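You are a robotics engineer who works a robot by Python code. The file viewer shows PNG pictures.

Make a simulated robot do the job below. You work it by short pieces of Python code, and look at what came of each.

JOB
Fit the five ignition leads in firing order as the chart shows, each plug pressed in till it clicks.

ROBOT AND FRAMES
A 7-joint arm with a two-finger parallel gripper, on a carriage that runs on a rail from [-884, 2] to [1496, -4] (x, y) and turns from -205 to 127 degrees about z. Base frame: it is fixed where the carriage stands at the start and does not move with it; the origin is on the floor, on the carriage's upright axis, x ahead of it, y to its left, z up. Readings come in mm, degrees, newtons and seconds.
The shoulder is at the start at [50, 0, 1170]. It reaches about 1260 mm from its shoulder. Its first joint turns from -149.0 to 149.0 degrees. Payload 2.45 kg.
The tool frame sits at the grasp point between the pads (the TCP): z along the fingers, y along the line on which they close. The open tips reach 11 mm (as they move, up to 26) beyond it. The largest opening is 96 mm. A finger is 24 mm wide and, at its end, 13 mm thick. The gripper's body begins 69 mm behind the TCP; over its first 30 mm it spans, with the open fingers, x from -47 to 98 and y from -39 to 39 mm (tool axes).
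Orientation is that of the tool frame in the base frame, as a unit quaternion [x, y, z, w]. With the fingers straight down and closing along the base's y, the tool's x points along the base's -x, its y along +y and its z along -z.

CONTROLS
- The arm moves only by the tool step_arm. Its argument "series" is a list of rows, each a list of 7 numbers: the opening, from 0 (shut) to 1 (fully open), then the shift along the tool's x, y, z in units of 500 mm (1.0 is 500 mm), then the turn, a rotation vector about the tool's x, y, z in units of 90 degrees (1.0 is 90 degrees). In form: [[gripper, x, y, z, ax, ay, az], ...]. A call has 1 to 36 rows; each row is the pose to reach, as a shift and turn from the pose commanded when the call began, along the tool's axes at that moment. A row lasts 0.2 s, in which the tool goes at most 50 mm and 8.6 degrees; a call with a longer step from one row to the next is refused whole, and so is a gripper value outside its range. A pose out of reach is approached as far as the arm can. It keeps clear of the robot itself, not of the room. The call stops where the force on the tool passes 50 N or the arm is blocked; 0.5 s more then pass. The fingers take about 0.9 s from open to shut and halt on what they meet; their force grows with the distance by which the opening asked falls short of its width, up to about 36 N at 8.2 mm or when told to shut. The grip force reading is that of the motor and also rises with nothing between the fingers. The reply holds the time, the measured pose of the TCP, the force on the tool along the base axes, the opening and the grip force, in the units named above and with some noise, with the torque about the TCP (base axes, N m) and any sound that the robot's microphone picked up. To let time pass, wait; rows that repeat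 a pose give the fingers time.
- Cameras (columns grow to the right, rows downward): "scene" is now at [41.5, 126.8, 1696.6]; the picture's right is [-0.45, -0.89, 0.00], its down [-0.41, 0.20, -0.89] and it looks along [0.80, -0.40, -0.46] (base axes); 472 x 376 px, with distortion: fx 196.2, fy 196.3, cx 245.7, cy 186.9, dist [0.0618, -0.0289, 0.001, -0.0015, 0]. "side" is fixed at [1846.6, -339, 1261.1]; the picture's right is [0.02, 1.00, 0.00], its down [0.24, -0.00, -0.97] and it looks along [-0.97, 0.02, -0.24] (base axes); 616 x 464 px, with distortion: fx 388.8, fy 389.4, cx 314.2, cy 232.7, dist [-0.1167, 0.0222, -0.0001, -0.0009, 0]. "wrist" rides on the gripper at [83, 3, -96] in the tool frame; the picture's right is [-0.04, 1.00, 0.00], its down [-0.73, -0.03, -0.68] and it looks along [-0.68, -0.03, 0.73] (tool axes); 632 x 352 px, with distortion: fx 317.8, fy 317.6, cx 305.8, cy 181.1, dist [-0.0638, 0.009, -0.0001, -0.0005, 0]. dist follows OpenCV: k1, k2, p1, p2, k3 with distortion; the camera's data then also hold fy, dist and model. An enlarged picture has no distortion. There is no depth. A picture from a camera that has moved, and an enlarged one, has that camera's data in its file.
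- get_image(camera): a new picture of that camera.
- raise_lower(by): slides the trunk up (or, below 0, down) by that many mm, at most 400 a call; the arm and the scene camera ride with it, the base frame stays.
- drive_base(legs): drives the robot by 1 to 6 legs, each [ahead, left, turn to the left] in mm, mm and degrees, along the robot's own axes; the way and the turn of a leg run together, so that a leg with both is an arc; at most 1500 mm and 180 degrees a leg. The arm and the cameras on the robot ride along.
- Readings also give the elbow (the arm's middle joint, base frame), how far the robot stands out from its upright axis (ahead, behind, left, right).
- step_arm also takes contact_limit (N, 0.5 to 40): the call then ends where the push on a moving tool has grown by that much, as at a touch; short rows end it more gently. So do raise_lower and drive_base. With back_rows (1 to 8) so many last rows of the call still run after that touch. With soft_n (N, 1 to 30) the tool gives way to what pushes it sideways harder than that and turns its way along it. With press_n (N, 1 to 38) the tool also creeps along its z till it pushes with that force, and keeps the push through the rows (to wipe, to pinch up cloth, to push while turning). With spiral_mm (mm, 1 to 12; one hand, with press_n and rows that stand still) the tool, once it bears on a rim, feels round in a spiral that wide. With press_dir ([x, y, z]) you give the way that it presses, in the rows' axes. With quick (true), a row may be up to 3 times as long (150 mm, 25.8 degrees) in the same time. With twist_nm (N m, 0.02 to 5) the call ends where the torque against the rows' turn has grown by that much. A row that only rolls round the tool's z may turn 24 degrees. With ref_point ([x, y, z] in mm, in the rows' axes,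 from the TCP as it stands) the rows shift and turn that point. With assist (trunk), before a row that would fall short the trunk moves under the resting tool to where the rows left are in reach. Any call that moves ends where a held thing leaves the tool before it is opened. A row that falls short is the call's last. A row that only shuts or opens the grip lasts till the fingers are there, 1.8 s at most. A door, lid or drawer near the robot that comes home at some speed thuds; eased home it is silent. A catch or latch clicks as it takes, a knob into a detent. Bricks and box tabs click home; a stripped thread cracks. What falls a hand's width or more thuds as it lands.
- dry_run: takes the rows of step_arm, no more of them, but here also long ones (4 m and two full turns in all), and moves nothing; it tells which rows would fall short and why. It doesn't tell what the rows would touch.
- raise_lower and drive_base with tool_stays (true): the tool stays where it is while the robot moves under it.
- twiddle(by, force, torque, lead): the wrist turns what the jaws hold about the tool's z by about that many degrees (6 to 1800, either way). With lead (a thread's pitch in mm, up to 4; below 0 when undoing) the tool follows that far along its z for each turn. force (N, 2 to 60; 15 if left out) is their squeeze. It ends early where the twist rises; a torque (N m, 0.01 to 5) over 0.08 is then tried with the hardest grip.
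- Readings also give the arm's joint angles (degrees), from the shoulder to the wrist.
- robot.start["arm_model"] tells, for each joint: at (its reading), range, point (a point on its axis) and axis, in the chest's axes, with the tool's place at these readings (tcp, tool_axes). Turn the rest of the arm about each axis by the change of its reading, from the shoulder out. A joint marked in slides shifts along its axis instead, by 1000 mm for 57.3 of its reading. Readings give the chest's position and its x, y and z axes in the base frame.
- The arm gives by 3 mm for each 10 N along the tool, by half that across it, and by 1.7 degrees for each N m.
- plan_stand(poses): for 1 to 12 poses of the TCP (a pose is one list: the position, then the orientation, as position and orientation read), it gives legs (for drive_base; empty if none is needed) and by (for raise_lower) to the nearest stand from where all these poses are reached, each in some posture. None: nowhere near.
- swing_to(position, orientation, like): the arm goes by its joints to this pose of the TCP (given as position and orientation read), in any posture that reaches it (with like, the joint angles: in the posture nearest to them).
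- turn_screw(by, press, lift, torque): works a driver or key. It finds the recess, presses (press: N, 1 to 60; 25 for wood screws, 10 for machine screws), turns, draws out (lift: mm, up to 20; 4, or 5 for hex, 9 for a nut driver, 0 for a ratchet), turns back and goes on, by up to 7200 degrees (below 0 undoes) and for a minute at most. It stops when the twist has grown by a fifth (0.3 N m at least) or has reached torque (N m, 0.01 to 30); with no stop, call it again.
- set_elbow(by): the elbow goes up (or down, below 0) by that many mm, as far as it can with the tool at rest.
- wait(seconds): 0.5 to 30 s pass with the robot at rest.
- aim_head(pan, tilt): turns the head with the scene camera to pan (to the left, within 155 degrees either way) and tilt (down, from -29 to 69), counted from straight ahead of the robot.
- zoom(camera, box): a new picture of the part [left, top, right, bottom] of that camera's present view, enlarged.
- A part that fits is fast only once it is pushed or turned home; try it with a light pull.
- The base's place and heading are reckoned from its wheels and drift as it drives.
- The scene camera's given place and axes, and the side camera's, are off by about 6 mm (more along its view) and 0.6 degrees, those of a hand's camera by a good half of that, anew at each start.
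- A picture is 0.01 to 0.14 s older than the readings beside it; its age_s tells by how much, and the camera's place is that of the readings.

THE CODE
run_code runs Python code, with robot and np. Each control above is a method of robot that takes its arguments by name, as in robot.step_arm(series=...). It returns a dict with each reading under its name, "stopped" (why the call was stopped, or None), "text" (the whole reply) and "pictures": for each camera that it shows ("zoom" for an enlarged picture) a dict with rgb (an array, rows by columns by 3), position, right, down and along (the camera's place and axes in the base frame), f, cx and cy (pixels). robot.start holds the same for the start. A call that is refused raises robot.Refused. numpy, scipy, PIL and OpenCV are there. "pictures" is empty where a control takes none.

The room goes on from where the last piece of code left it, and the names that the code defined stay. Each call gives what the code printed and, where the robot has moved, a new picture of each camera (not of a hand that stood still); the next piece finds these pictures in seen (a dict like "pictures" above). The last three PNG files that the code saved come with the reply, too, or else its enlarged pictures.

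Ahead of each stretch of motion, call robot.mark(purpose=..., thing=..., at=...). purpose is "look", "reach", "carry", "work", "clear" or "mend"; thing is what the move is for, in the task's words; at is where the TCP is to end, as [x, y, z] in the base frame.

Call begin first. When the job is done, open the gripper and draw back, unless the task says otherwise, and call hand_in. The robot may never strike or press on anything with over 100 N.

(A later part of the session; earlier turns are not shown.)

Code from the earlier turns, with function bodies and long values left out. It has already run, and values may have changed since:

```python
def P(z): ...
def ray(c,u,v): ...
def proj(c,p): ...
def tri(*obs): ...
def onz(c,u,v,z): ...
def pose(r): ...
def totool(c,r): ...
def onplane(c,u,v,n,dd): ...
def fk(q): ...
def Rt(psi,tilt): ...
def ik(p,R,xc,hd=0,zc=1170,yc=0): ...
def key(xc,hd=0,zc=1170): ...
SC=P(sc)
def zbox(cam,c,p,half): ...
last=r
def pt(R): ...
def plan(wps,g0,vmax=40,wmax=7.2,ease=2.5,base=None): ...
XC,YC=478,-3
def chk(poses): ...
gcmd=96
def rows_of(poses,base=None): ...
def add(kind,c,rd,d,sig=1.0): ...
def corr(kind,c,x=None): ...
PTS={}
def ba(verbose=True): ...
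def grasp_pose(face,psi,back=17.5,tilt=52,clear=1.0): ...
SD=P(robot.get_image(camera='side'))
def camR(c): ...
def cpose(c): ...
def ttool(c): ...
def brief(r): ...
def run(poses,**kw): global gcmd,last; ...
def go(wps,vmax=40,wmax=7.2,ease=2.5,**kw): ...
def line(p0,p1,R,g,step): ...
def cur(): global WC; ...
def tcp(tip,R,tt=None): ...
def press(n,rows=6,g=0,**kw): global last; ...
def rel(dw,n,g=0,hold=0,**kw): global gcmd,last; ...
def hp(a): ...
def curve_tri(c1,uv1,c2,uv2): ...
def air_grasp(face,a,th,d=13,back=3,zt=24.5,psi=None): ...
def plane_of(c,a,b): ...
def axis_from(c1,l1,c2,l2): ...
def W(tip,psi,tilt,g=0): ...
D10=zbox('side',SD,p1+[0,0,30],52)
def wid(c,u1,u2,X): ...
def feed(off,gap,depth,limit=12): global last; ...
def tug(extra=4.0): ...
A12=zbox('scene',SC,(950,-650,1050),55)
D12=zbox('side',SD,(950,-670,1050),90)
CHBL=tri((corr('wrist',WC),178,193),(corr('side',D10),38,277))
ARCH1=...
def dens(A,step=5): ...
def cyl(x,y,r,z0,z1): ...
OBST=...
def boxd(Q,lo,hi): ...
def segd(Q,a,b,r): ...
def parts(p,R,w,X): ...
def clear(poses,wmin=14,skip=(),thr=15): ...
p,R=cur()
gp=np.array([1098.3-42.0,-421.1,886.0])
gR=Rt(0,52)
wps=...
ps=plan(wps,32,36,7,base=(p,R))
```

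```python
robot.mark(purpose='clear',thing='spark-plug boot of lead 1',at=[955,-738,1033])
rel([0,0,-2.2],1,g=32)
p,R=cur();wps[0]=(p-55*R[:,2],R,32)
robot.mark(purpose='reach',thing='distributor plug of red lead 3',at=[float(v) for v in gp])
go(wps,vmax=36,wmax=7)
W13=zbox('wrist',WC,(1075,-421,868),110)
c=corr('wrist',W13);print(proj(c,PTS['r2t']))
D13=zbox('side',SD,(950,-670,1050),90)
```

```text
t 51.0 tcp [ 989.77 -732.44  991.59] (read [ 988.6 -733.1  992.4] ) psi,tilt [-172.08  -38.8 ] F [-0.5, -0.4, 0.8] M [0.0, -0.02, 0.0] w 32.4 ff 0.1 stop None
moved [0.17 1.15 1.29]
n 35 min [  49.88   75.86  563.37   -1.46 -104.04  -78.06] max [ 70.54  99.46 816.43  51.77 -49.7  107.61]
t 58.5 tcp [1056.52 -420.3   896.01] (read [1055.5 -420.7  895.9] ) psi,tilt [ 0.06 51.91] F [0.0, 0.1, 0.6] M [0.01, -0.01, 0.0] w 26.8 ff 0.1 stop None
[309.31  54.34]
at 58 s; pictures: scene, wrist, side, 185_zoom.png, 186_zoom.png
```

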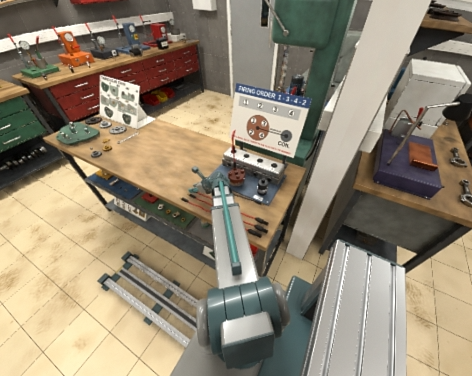

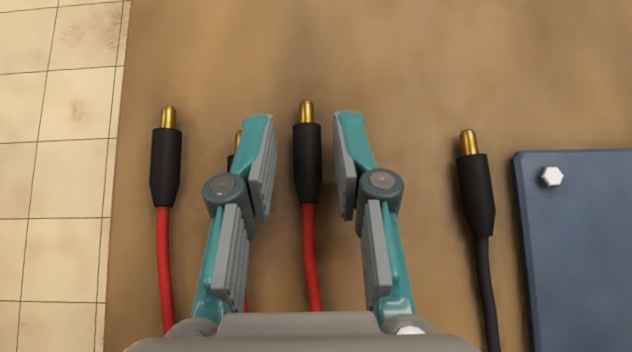

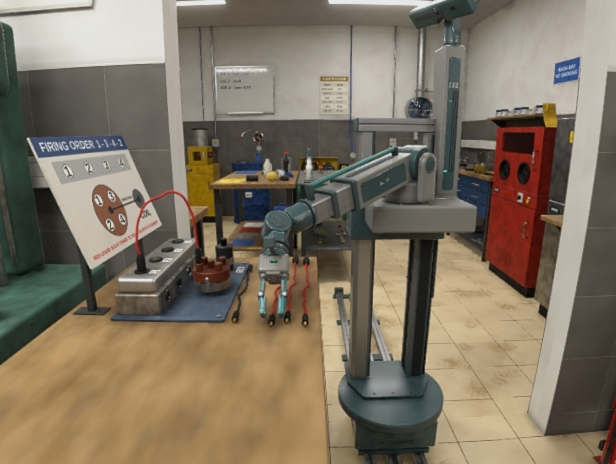

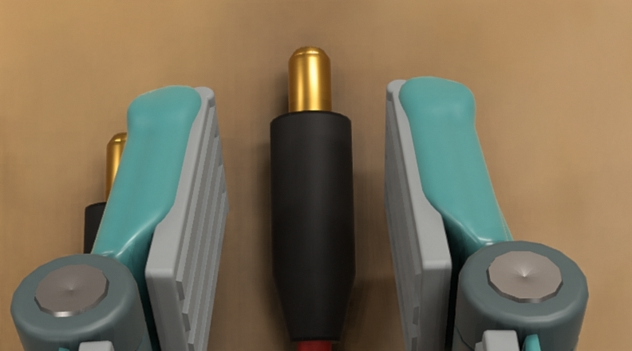

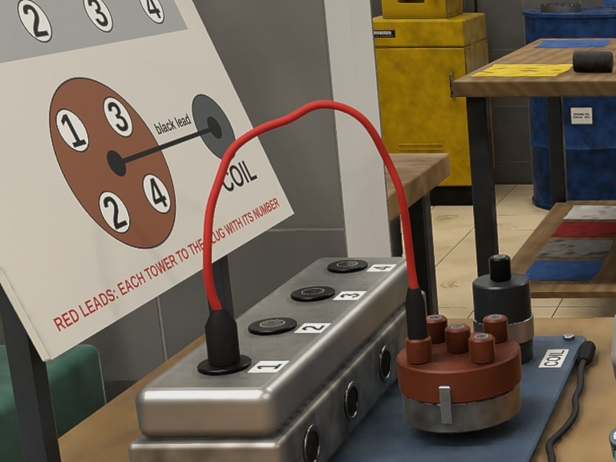

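```python
def pin_offset(W,uv,z=868.5):
    p,R=cur();c=corr('wrist',ttool(W));up=R.T@np.array([0,0,1.]);q=onplane(c,*uv,up,z-p[2]);return R@q,p,R
d,p,R=pin_offset(W13,(309,48));print(d)
def down_grip(dw):
    global last,gcmd
    p,R=cur();ps=plan([(p+dw,R,gcmd)],gcmd,vmax=6,ease=1,base=(p,R));ps+=[(p+dw,R,gcmd),(p+dw,R,0)]
    last=robot.step_arm(series=rows_of(ps,(p,R)));gcmd=0;brief(last)
down_grip(np.array([d[0]-42.6,d[1]+0.2,886.0-p[2]]))
W14=zbox('wrist',WC,(1075,-421,868),110)
```

```text
[ 41.88  -1.08 -27.51]
t 60.4 tcp [1054.89 -421.05  887.93] (read [1053.6 -421.2  888.3] ) psi,tilt [ 0.17 51.95] F [0.4, -0.7, -1.0] M [-0.03, 0.0, -0.02] w 14.2 ff 36.2 stop None
    mean force: [-0.08, -0.08, -0.29]
at 60 s; pictures: scene, wrist, side, 192_zoom.png
```

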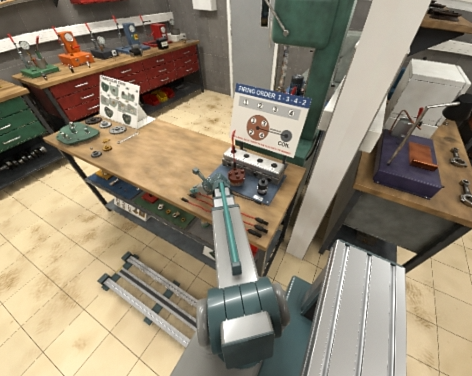

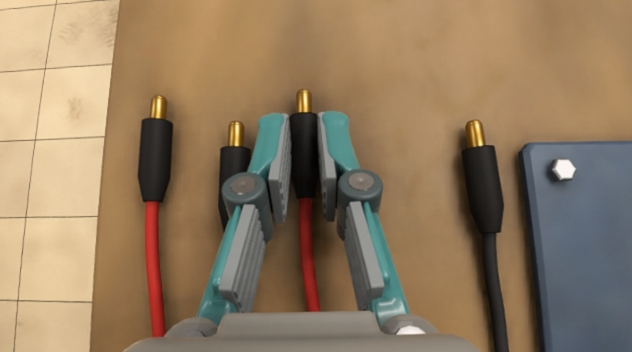

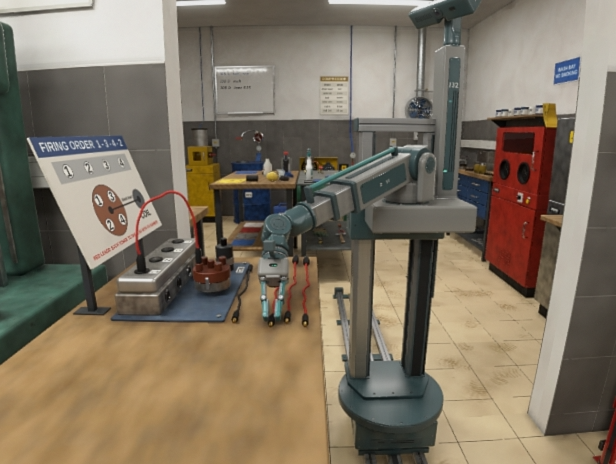

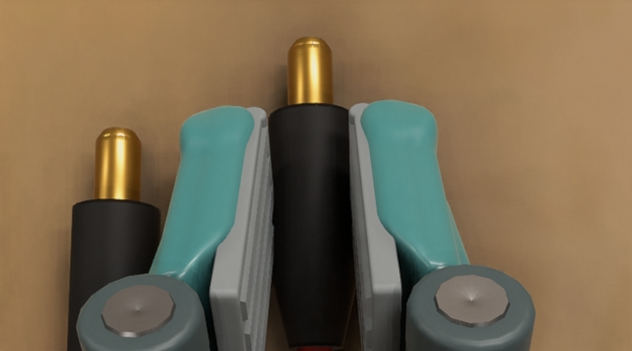

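```python
d,p,R=pin_offset(W14,(310,38));tip_t=R.T@d;tip_t[1]=0.4;print(tip_t)
t3=PTS['t3'];tip0=p+R@tip_t
wps=[W(tip0+[-8,0,40],3,46),W((985,-465,970),40,8),W((890,-540,995),85,-30),W(t3+[0,12,28],97,-38),W(t3+[0,0,15],98,-38)]
robot.mark(purpose='carry',thing='distributor plug of red lead 3 to tower 3',at=[float(v) for v in tcp(t3-[0,0,14],Rt(98,-38))])
ps=plan(wps,0,30,6.5,base=(p,R));chk(ps);clear(ps)
run(ps)
W15=zbox('wrist',WC,t3+[0,0,25],130);R15=last
D15=zbox('side',SD,t3+[0,0,20],52)
D15b=zbox('side',SD,(850,-550,980),110)
```

```text
[11.96  0.4  46.79]
n 25 min [ 47.17  75.68 551.11 -22.37 -96.16  32.48] max [ 55.3   96.99 650.64  51.13 -50.22 113.35]
close: {('table', 'pad'): (9.8, 0)}
t 66.0 tcp [ 871.62 -597.55 1011.69] (read [ 871.1 -596.8 1011.3] ) psi,tilt [ 97.81 -38.01] F [-0.4, -0.1, -0.8] M [-0.01, -0.04, 0.0] w 14.2 ff 36.1 stop None
at 66 s; pictures: scene, wrist, side, 198_zoom.png, 199_zoom.png, 200_zoom.png
```

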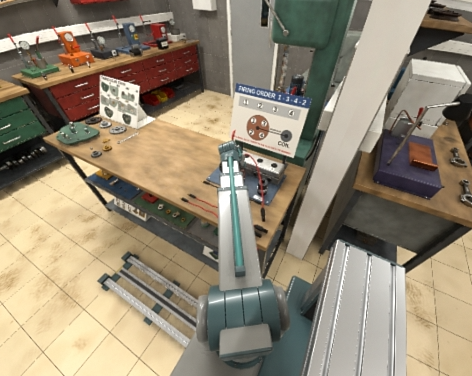

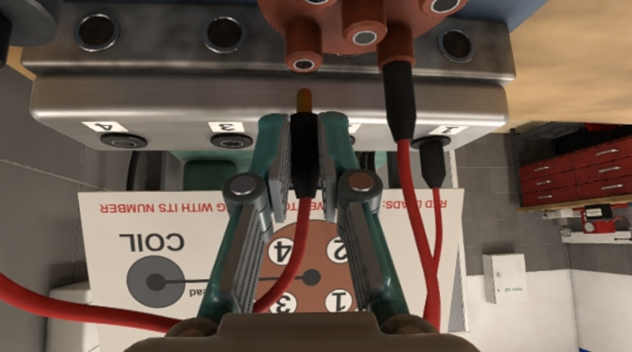

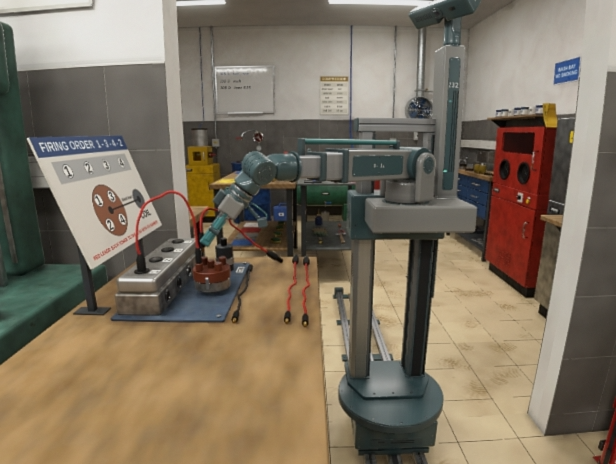

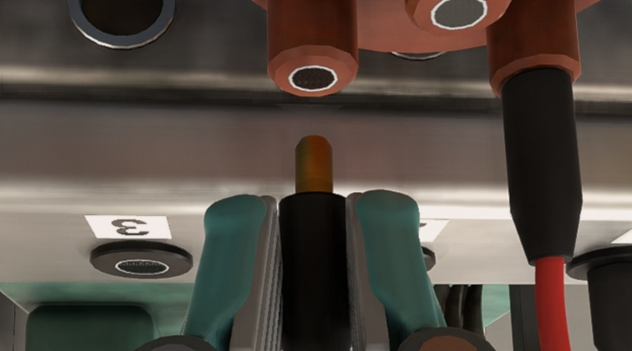

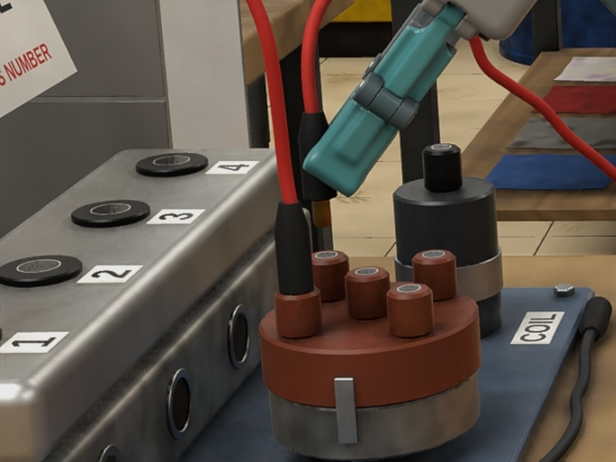

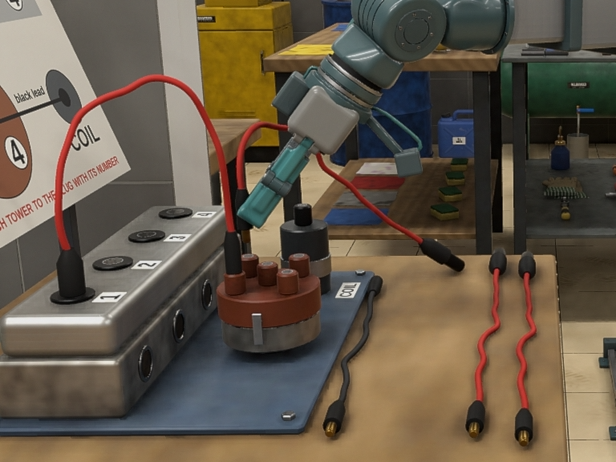

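```python
Dz=zbox('side',SD,t3+[0,0,12],26);Wz=zbox('wrist',WC,t3+[0,0,12],55)
cw,cs=corr('wrist',W15),corr('side',D15)
hole=tri((cw,313,78),(cs,328,255));tip=tri((cw,314,138),(cs,323,226));rear=tri((corr('wrist',WC),304.5,197),(cs,313,113))
p,R=cur();print(hole,tip,rear,tip[0]-hole[0],PTS['t3'],p+R@tip_t)
```

```text
(array([ 875.34, -615.87,  954.17]), array([1.02, 1.02])) (array([ 875.27, -616.9 ,  967.64]), array([0.56, 0.56])) (array([ 874.25, -617.62, 1020.85]), array([0.83, 0.83])) [-0.07 -1.03 13.46] [ 874.78 -616.45  952.95] [ 874.67 -616.71  967.46]
at 66 s; pictures: 202_zoom.png, 203_zoom.png
```

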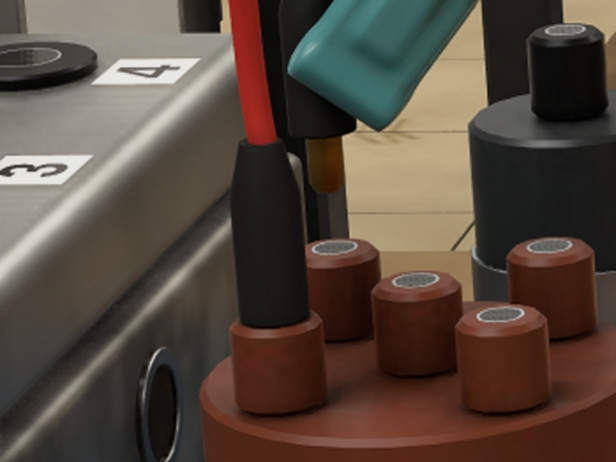

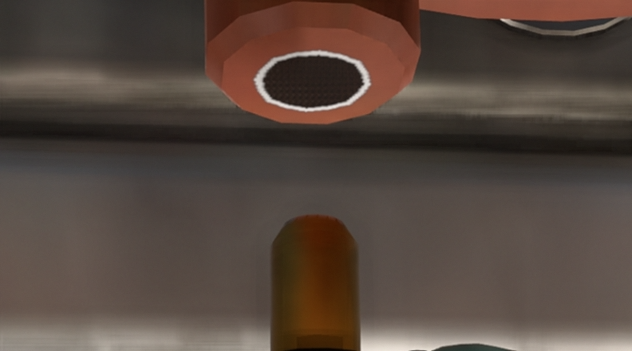

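```python
add('wrist',Wz,R15,dict(t3=(312,80)),2.5);add('wrist',W15,R15,dict(p3=(141,266)),1.5)
p0=cur()[0]
robot.mark(purpose='work',thing='press distributor plug of lead 3 into tower 3',at=[float(v) for v in p0+[0,1,-28]])
feed((-0.1,-1.0),14.2,8,limit=8)
if p0[2]-cur()[0][2]>14.2+4:
    press(23,rows=7)
print('total',cur()[0]-p0)
Dz=zbox('side',SD,t3+[0,0,12],26);Wz=zbox('wrist',WC,t3+[0,0,12],90)
```

```text
t 68.4 tcp [ 871.12 -596.26  991.89] (read [ 870.5 -596.1  992.2] ) psi,tilt [ 97.84 -38.41] F [3.3, -2.1, 4.0] M [-0.17, -0.21, 0.1] w 14.2 ff 36.4 stop None
moved [ -0.5    1.29 -19.8 ] depth 5.598356219679136
t 70.1 tcp [ 870.85 -595.95  982.35] (read [ 870.8 -596.1  982.6] ) psi,tilt [ 98.02 -39.14] F [3.2, -1.6, 19.6] M [-0.4, -0.1, 0.07] w 14.2 ff 35.8 stop None
    mean force: [3.01, -0.91, 9.88]
    heard: snap
moved [-0.27  0.32 -9.54]
total [ -0.76   1.61 -29.34]
at 70 s; pictures: scene, wrist, side, 217_zoom.png, 218_zoom.png
```

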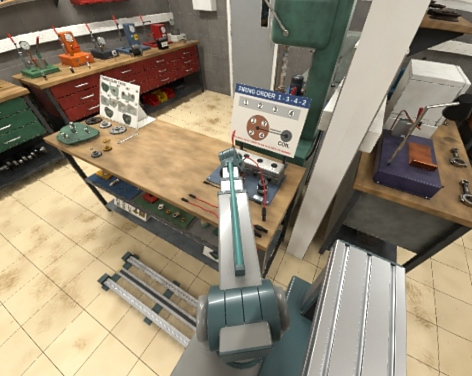

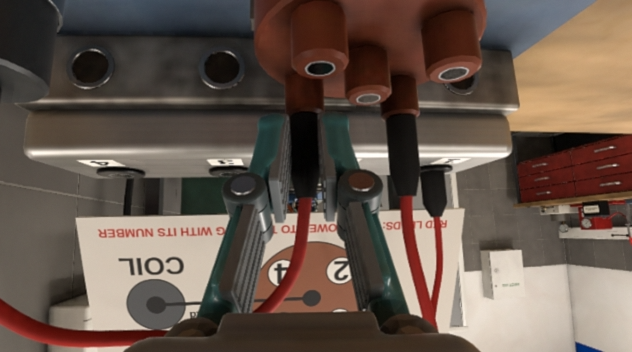

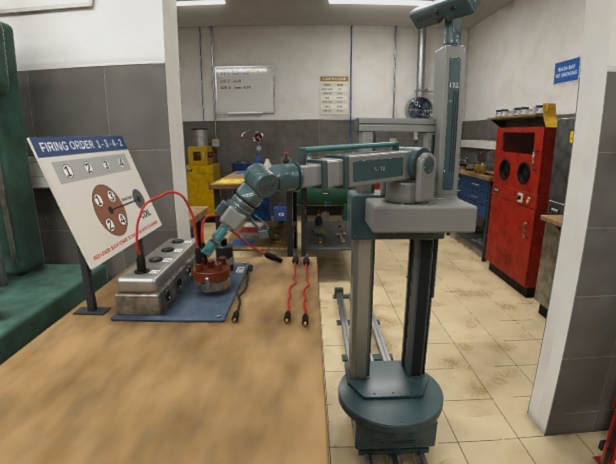

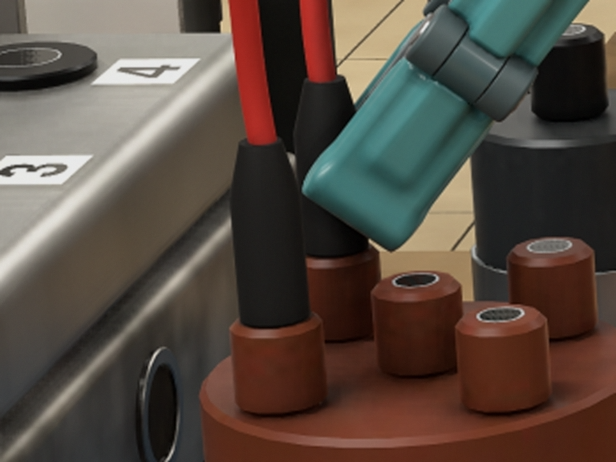

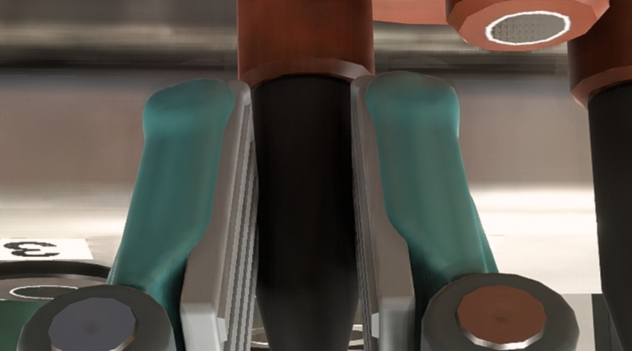

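```python
robot.mark(purpose='work',thing='light pull on the plug in tower 3',at=[871,-596,983])
rel([0.4,-0.3,10.8],5)
A16=zbox('scene',SC,(700,-440,885),39)
D16=zbox('side',SD,(700,-440,885),45)
A16b=zbox('scene',SC,(800,-560,980),70)
```

```text
t 71.3 tcp [ 870.97 -597.    982.66] (read [ 870.8 -596.7  981.9] ) psi,tilt [ 97.72 -37.84] F [3.1, 1.9, -5.1] M [0.11, -0.08, 0.02] w 14.2 ff 36.1 stop None
moved [ 0.12 -1.05  0.31]
at 71 s; pictures: scene, wrist, side, 224_zoom.png, 225_zoom.png, 226_zoom.png
```

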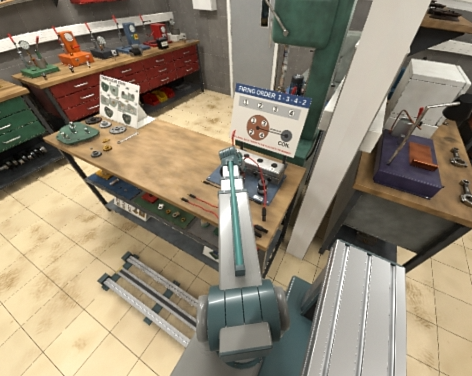

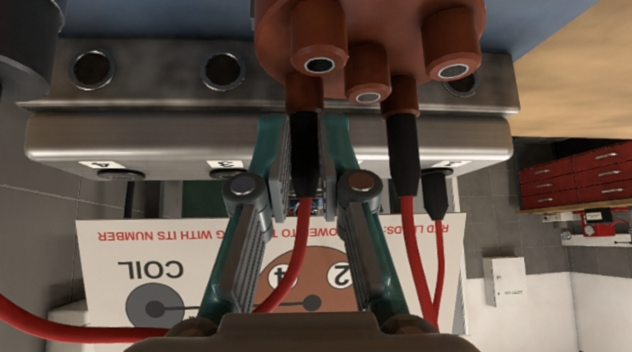

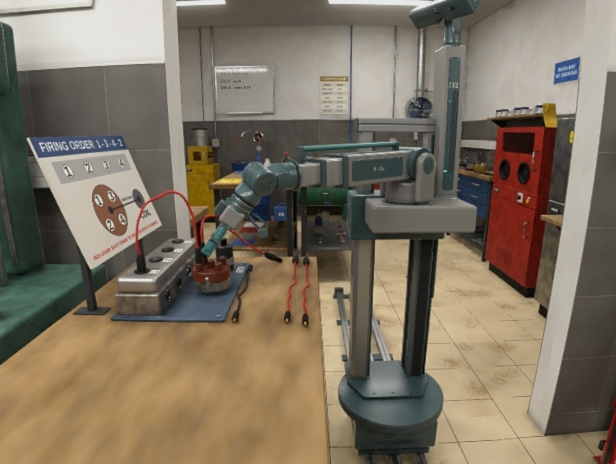

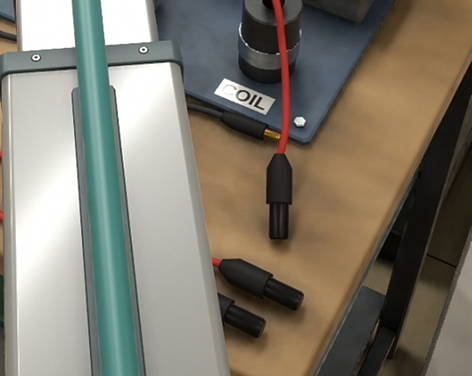

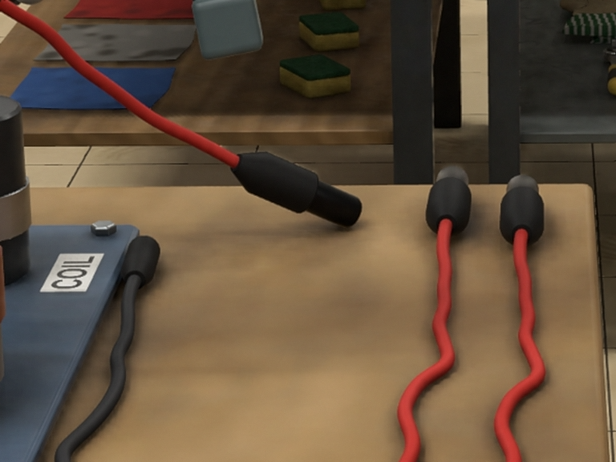

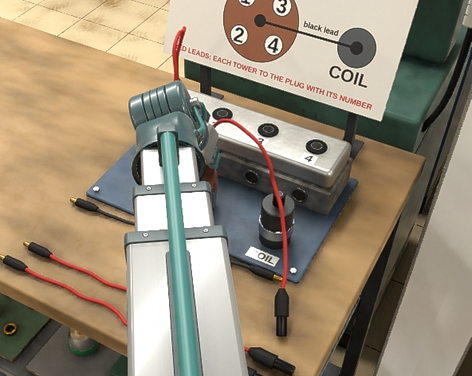

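```python
ca,cd=corr('scene',A16),corr('side',D16)
bt=tri((ca,278,234),(cd,355,212));bf=tri((ca,279,201),(cd,311,193));br=tri((ca,280,154),(cd,237,163))
print(bt,bf,br,hp(bt[0]-br[0]),np.linalg.norm(bt[0]-br[0]))
a=bt[0]-br[0];a/=np.linalg.norm(a);face=br[0]+a*41.5
gp,gR=air_grasp(face,a,39,d=13,back=3.5);print(gp,pt(gR))
curve_tri(corr('scene',A16b),[(220,122),(240,124),(262,150),(277,190),(284,235),(284,270)],corr('side',seen['side']),[(203,245),(203,222),(207,213),(215,215),(229,229),(240,238),(252,246),(265,253)])
```

```text
(array([ 653.1 , -428.06,  868.85]), array([1.54, 1.54])) (array([ 662.76, -448.11,  881.82]), array([1.8, 1.8])) (array([ 677.19, -479.5 ,  900.47]), array([0.21, 0.21])) (np.float64(115.09378420458933), np.float64(29.104128022248105)) 65.01683781898578
[ 670.51 -465.23  904.69] (np.float64(115.09378420458933), np.float64(21.89587197775189))
(220, 122) [array([ 855.67, -617.31, 1040.43]), array([ 843.07, -593.82, 1061.21])]
(240, 124) [array([ 823.51, -620.27, 1047.25]), array([ 817.45, -607.84, 1058.  ])]
(262, 150) [array([ 792.25, -636.89,  997.96]), array([ 774.2 , -595.05, 1035.84])]
(277, 190) [array([ 735.92, -571.81,  993.06])]
(284, 235) [array([ 703.72, -535.01,  949.02])]
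(284, 270) [array([ 684.64, -498.9 ,  918.03])]
at 71 s; pictures: none, as the robot has not moved
```

```python
OBST['free']=(dens([[875,-616,953],[875,-616,995],[868,-615,1030],[850,-613,1055],[817,-608,1058],[774,-595,1036],[736,-572,993],[704,-535,949],[685,-499,918]]),3.5)
p,R=cur()
pre=gp-42*gR[:,2]
wps=[(p-38*R[:,2]+[0,6,0],R,30),((810,-490,1020),Rt(104,-15),40),((715,-455,985),Rt(112,12),40),(pre,gR,40)]
ps=plan(wps,26,32,6.5,base=(p,R));chk(ps);clear(ps+[(gp,gR,34)])
robot.mark(purpose='clear',thing='distributor plug of lead 3',at=[868,-568,1012])
rel([0.5,0.3,-1.8],1,g=26)
p,R=cur();wps[0]=(p-38*R[:,2]+[0,6,0],R,30)
robot.mark(purpose='reach',thing='spark-plug boot of lead 3',at=[float(v) for v in gp])
go(wps,vmax=32,wmax=6.5)
W17=zbox('wrist',WC,face,120);R17=last
D17=zbox('side',SD,face,40)
```

```text
n 15 min [  53.57   87.49  511.66  -19.98 -109.24   -7.04] max [ 71.96  96.88 580.24   0.42 -55.89  34.17]
close: {('towers', 'pad'): (7.7, 0), ('free', 'pad'): (8.8, 0), ('free', 'box'): (9.6, 15)}
t 72.4 tcp [ 870.48 -595.99  983.78] (read [ 869.9 -595.1  983.5] ) psi,tilt [ 97.8  -38.12] F [-0.3, 0.4, 0.7] M [-0.01, -0.04, 0.0] w 25.7 ff 0.0 stop None
moved [-0.49  1.01  1.12]
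n 15 min [  53.56   87.49  511.26  -20.01 -109.24   -7.04] max [ 71.96  96.88 580.24   0.42 -55.63  34.18]
t 75.9 tcp [ 676.54 -478.64  944.84] (read [ 676.6 -478.3  945.4] ) psi,tilt [115.24  22.  ] F [0.2, -0.6, -1.4] M [0.03, 0.0, 0.0] w 40.1 ff 0.0 stop None
at 76 s; pictures: scene, wrist, side, 238_zoom.png, 239_zoom.png
```

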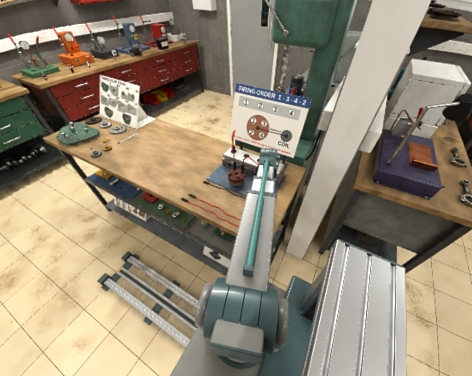

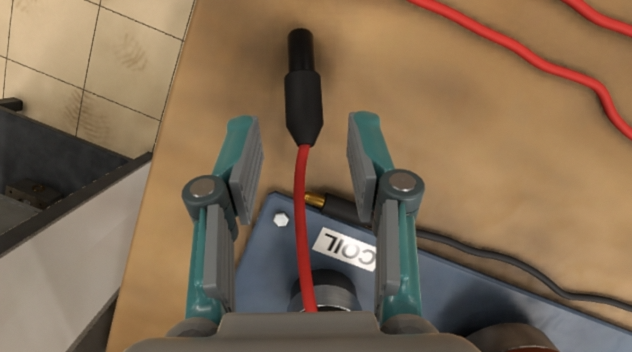

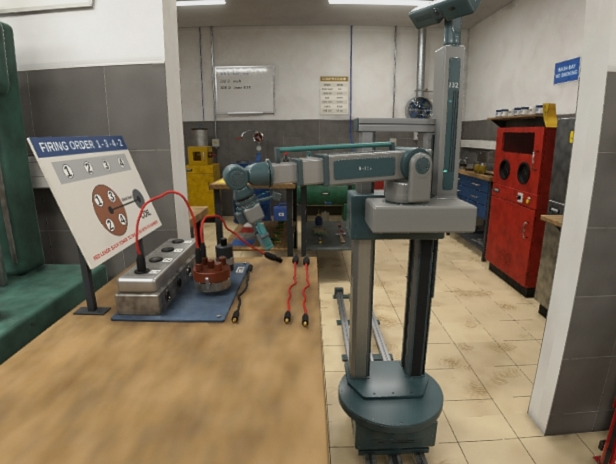

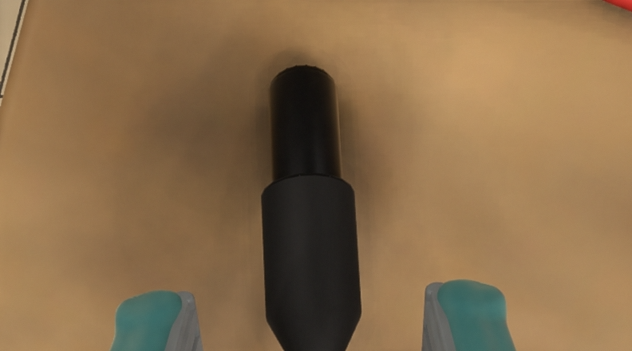

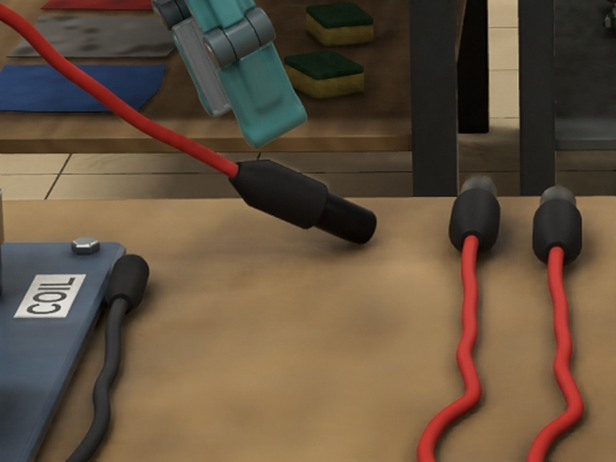

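```python
cw,cs=corr('wrist',W17),corr('side',D17)
T_,F_,S_=axis_from(cw,[(302.5,82),(308,193),(313.5,317)],cs,[(368,228),(234,171)])
print(T_,F_,S_,hp(T_-S_),np.linalg.norm(T_-F_),np.linalg.norm(F_-S_),wid(cw,(261,194),(355,192),F_))
a=(T_-S_)/np.linalg.norm(T_-S_)
gp,gR=air_grasp(F_,a,39,d=13,back=3.5);print(gp,pt(gR))
def reach_grip(gp,gR,g=32):
    global last,gcmd
    p,R=cur();ps=plan([(gp-18*gR[:,2],gR,g+3),(gp,gR,g)],gcmd,vmax=16,ease=1.5,base=(p,R));clear(ps,thr=8);ps+=[(gp,gR,g),(gp,gR,0)]
    last=robot.step_arm(series=rows_of(ps,(p,R)));gcmd=0;brief(last)
reach_grip(gp,gR)
W18=zbox('wrist',WC,F_,120)
D18=zbox('side',SD,face,40)
```

```text
[ 650.85 -427.89  867.39] [ 661.44 -448.88  880.9 ] [ 672.54 -471.19  895.21] (np.float64(116.60626412624151), np.float64(29.87899398544583)) 27.113230560443714 28.741031884302977 20.84025280671948
[ 670.47 -466.9   905.58] (np.float64(116.60626412624151), np.float64(21.121006014554176))
close: {}
t 77.8 tcp [ 670.78 -468.14  904.38] (read [ 670.4 -468.3  904.5] ) psi,tilt [116.31  21.09] F [0.5, -0.2, 0.3] M [0.0, -0.02, 0.04] w 20.8 ff 35.1 stop None
    mean force: [0.21, -0.09, 0.11]
at 78 s; pictures: scene, wrist, side, 244_zoom.png, 245_zoom.png
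```

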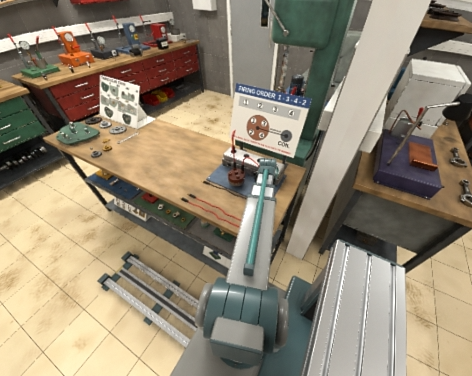

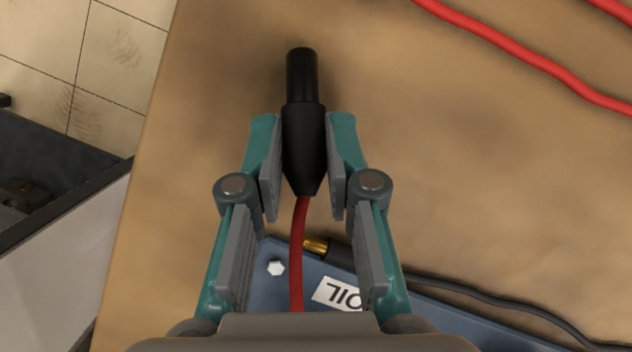

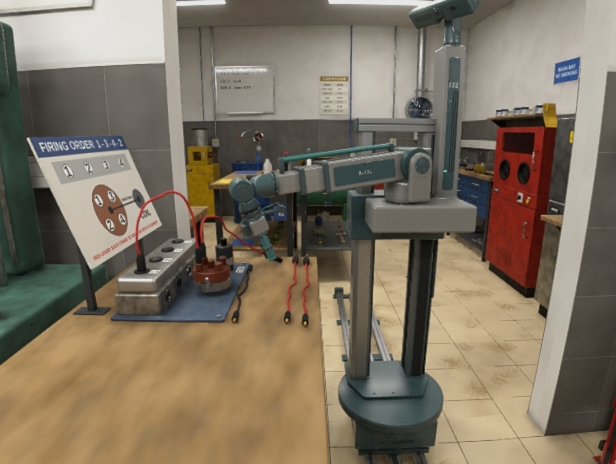

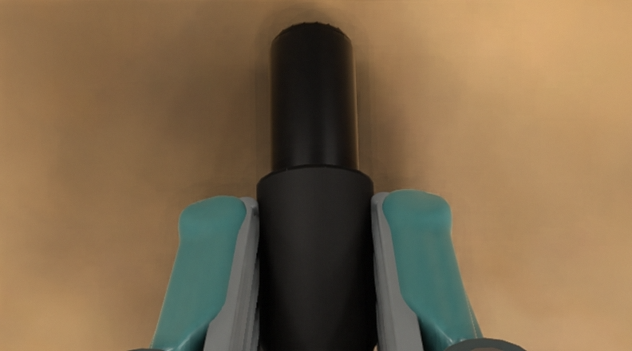

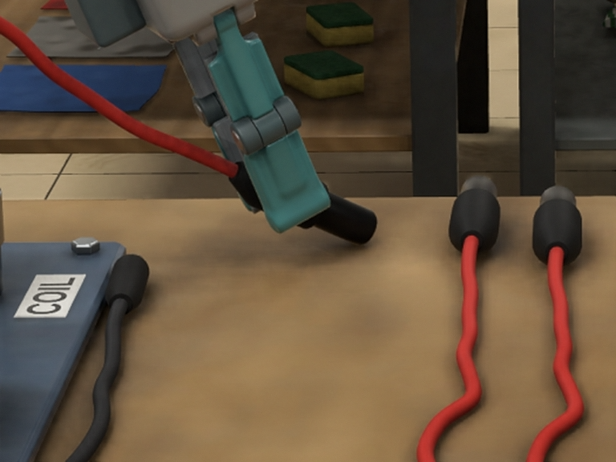

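```python
Pz=P(robot.zoom(camera='scene',box=[270,150,400,275]))
Pz2=P(robot.zoom(camera='side',box=[120,100,280,300]))
```

```text
at 78 s; pictures: 247_zoom.png, 248_zoom.png
```

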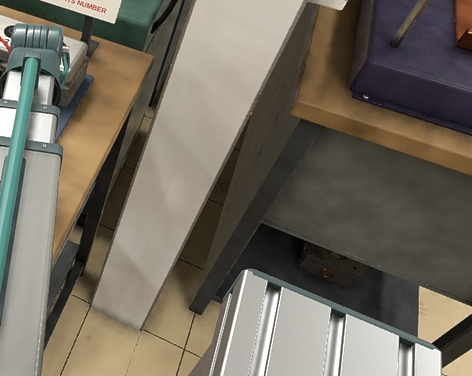

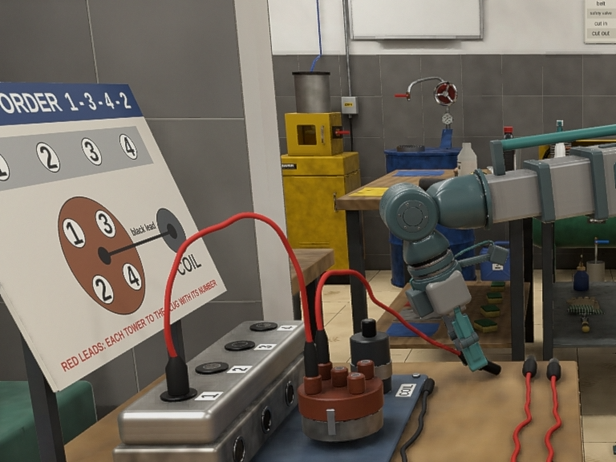

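```python
c=corr('scene',Pz);print(onz(c,91,305,0),onz(c,140,331,0),onz(c,152,55,860))
n,dd=plane_of(c,(91,305),(193,0));c2=corr('side',Pz2)
for uv in[(268,0),(280,200),(234,0),(250,200)]:print(onplane(c2,*uv,n,dd))
```

```text
[ 538.59 -803.36    0.  ] [ 387.67 -796.71    0.  ] [ 590.42 -917.06  860.  ]
[ 537.16 -752.23 1389.2 ]
[ 537.22 -759.48 1102.92]
[ 540.51 -799.47 1388.98]
[ 540.34 -803.5  1103.54]
at 78 s; pictures: none, as the robot has not moved
```

```python
OBST['wall']=(np.array([[540,y,z] for y in np.arange(-900,-749,10) for z in np.arange(900,1400,12)]+[[x,-750,z] for x in np.arange(380,541,10) for z in np.arange(900,1400,12)],float),0)
del OBST['free']
ba(False)
p,R=cur();tip_t=R.T@(T_-p);ax_t=R.T@a;print(tip_t,ax_t);tip_t[1]=0.3
th=np.degrees(np.arctan2(ax_t[0],ax_t[2]));print(th)
p3=PTS['p3'];print(p3)
wps=[W((660,-442,905),118,12),W((700,-525,985),135,-22),W((750,-640,1005),160,-th),W(p3+[-16,10,30],180,-th),W(p3+[-0.7,0,14],183,-th)]
robot.mark(purpose='carry',thing='spark-plug boot of lead 3 to plug 3',at=[float(v) for v in tcp(p3-[0,0,27],Rt(183,-th))])
ps=plan(wps,0,28,6,base=(p,R));chk(ps);clear(ps,wmin=20)
run(ps)
W19=zbox('wrist',WC,p3+[0,0,18],110);R19=last
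D19=zbox('side',SD,p3+[0,0,30],40)
D19b=zbox('side',SD,(900,-670,1050),100)
```

```text
wrist [ 0.53  0.69 -2.23  0.28  0.    0.  ] +- [0.41 0.61 0.47 0.12 0.09 0.08]
side [ 0.65 -0.67 -6.82 -0.45 -0.17  0.09] +- [2.12 1.71 2.25 0.09 0.12 0.11]
scene [-2.31 -0.21 10.12 -0.07  0.34 -0.46] +- [4.26 3.96 2.71 0.21 0.22 0.12]
scene0 [ 2.07  2.37  8.09  0.15  0.15 -0.37] +- [4.91 5.17 4.44 0.21 0.2  0.22]
pad [ 11.48   8.7  -34.81] cost 35.698134935493634
[28.6  -0.04 50.67] [ 0.63 -0.    0.78]
39.030099869300344
[ 825.1  -732.06  960.92]
n 21 min [  71.98   84.21  489.84   -2.85 -104.1   -81.89] max [ 82.2   98.56 753.18  38.6  -74.41  -8.31]
close: {}
t 82.5 tcp [ 816.82 -731.08 1033.69] (read [ 815.4 -731.5 1033.2] ) psi,tilt [-176.89  -38.9 ] F [0.0, 0.4, -0.7] M [0.0, -0.03, -0.02] w 20.8 ff 36.2 stop None
at 83 s; pictures: scene, wrist, side, 253_zoom.png, 254_zoom.png, 255_zoom.png
```

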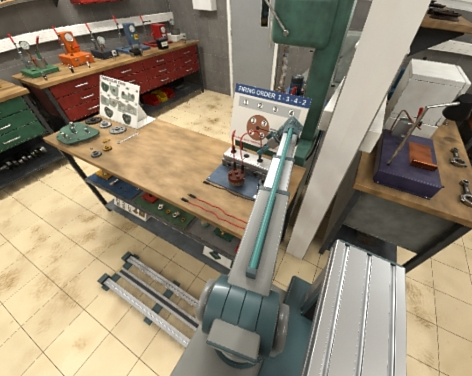

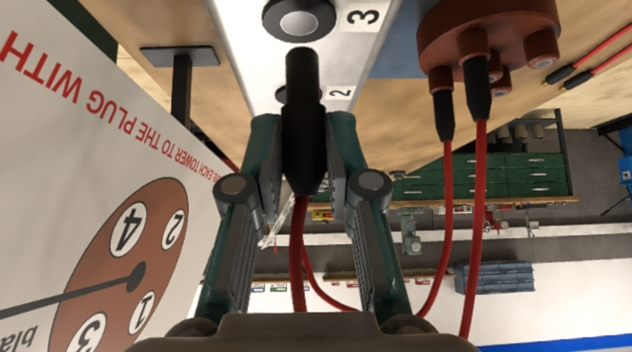

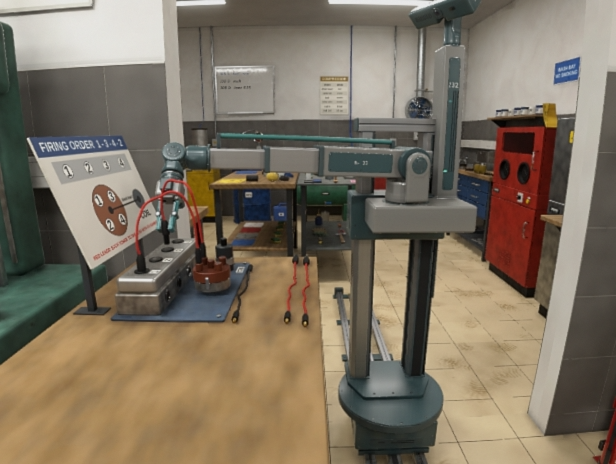

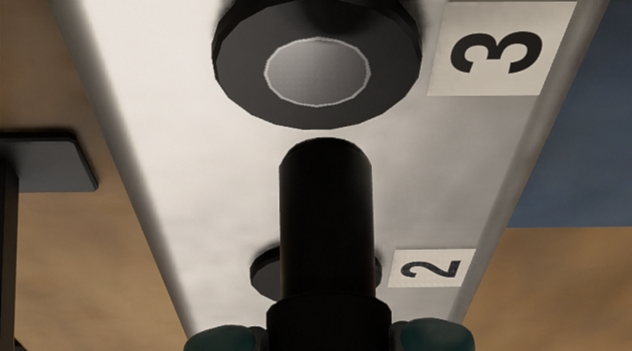

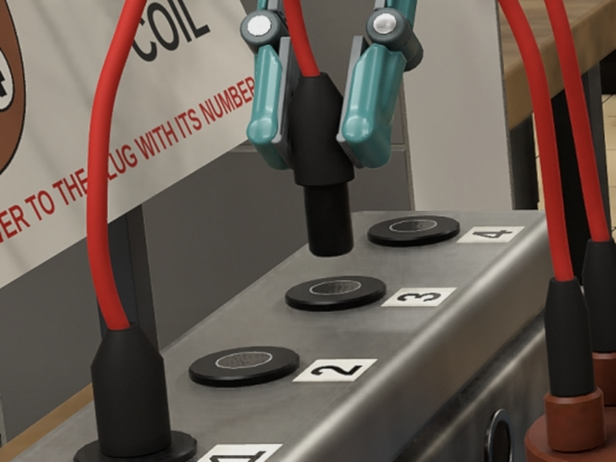

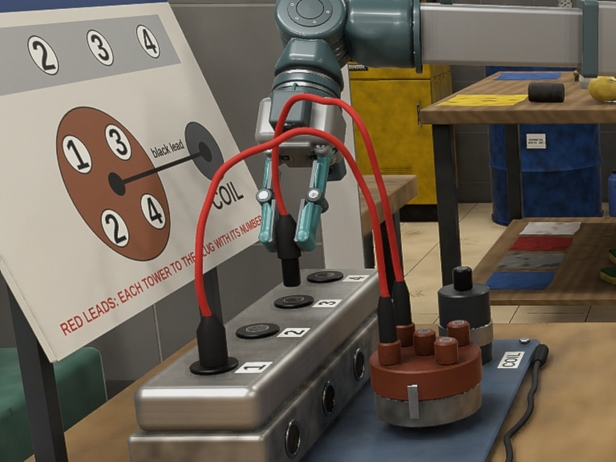

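```python
cw,cs=corr('wrist',W19),corr('side',D19)
hole=tri((cw,318,71),(cs,335,287));tip=tri((cw,325,165),(cs,331,250));rear=tri((corr('wrist',WC),303,195),(cs,313,76))
p,R=cur()
print(hole,tip,rear,'\noff',tip[0]-hole[0],PTS['p3'],'pred tip',p+R@tip_t)
A19=zbox('scene',SC,p3+[0,0,20],20)
```

```text
(array([ 826.59, -731.19,  961.55]), array([0.34, 0.34])) (array([ 829.89, -730.18,  976.91]), array([0.2, 0.2])) (array([ 829.8 , -730.84, 1043.49]), array([0.28, 0.28])) 
off [ 3.3   1.01 15.36] [ 825.1  -732.06  960.92] pred tip [ 826.36 -730.31  976.29]
at 83 s; pictures: 258_zoom.png
```

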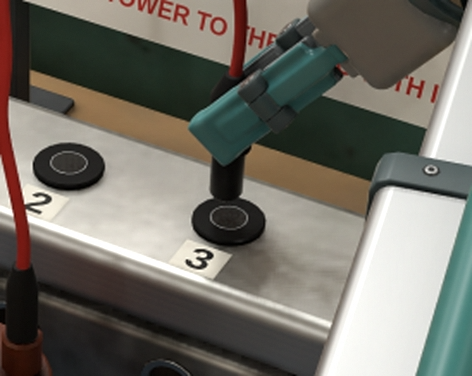

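```python
ca=corr('scene',A19)
def offset(obs,X):
    "least-squares 3D offset from pixel differences (hole px, tip px) in several cameras"
    A=[];b=[]
    for c,h,t,s in obs:
        J=np.array([(proj(c,X+e*0.5+[0,0,7])-proj(c,X-e*0.5+[0,0,7])) for e in np.eye(3)]).T
        A.append(J/np.array(s)[:,None]);b.append((np.array(t,float)-h)/s)
    A=np.vstack(A);b=np.concatenate(b);x=np.linalg.lstsq(A,b,rcond=None)[0];print('offset',x,'res',A@x-b,'sd',np.sqrt(np.diag(np.linalg.inv(A.T@A))));return x
off=offset([(cw,(318,71),(325,165),(1.5,5)),(cs,(335,287),(331,250),(1,2)),(ca,(229,217),(226.5,190.5),(1,2))],p3)
```

```text
offset [ 2.19  0.81 15.47] res [-0.19 -0.36  0.13 -0.51 -0.34  0.19] sd [0.44 0.21 0.53]
at 83 s; pictures: none, as the robot has not moved
```

```python
add('wrist',W19,R19,dict(p3=(318,71)),1.5);add('scene',A19,None,dict(p3=(229,217),p2=(67,162)),1.2)
p0=cur()[0]
robot.mark(purpose='work',thing='press spark-plug boot of lead 3 onto plug 3',at=[float(v) for v in p0+[-2,-1,-42]])
feed((2.3,0.8),15.3,17,limit=9)
if p0[2]-cur()[0][2]>15.3+8:
    press(24,rows=8)
print('total',cur()[0]-p0)
Dz=zbox('side',SD,p3+[0,0,20],30);Az=zbox('scene',SC,p3+[0,0,20],20)
```

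```text
t 85.6 tcp [ 814.45 -732.85 1002.42] (read [ 813.2 -732.5 1002.7] ) psi,tilt [-176.88  -38.81] F [-1.6, -0.7, 3.6] M [-0.04, 0.01, -0.02] w 20.8 ff 35.8 stop None
moved [ -2.36  -1.76 -31.27] depth 15.968131426231093
t 87.3 tcp [ 814.59 -732.48  990.76] (read [ 814.  -732.4  990.6] ) psi,tilt [-176.98  -39.2 ] F [0.2, -2.6, 19.9] M [0.02, -0.06, 0.0] w 20.8 ff 36.1 stop None
    mean force: [-1.5, -1.71, 10.36]
    heard: snap
moved [  0.14   0.37 -11.66]
total [ -2.23  -1.4  -42.92]
at 87 s; pictures: scene, wrist, side, 271_zoom.png, 272_zoom.png
```

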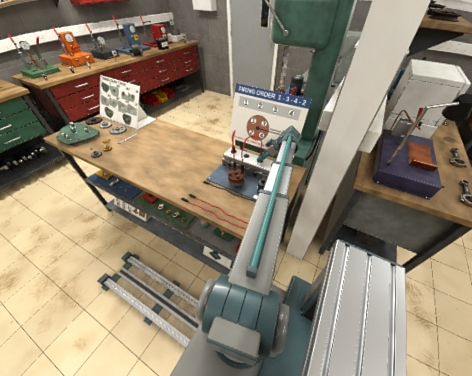

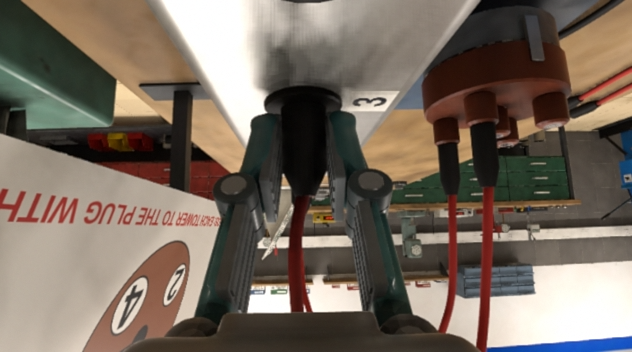

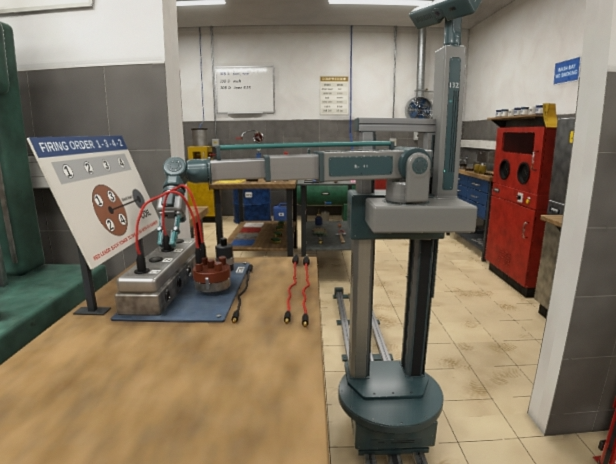

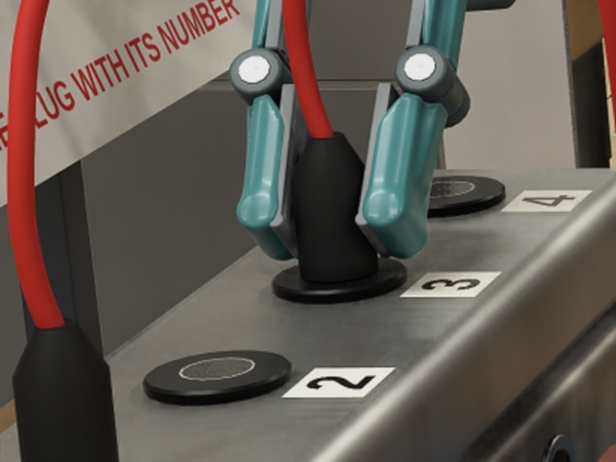

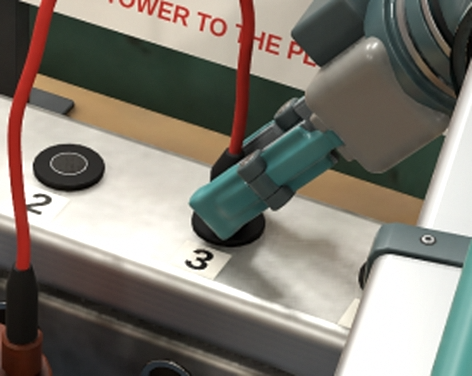

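```python
robot.mark(purpose='work',thing='light pull on the boot on plug 3',at=[814,-732,991])
rel([0,0,11.5],5)
A20=zbox('scene',SC,(890,-660,1050),45)
D20=zbox('side',SD,(900,-670,1050),75)
A20b=zbox('scene',SC,(880,-480,870),60)
```

```text
t 88.5 tcp [ 814.53 -732.48  990.77] (read [ 814.4 -732.6  990.7] ) psi,tilt [-176.82  -38.67] F [-3.2, 1.6, -3.5] M [-0.01, 0.05, 0.02] w 20.8 ff 35.8 stop None
moved [-0.06  0.    0.01]
at 89 s; pictures: scene, wrist, side, 278_zoom.png, 279_zoom.png, 280_zoom.png
```

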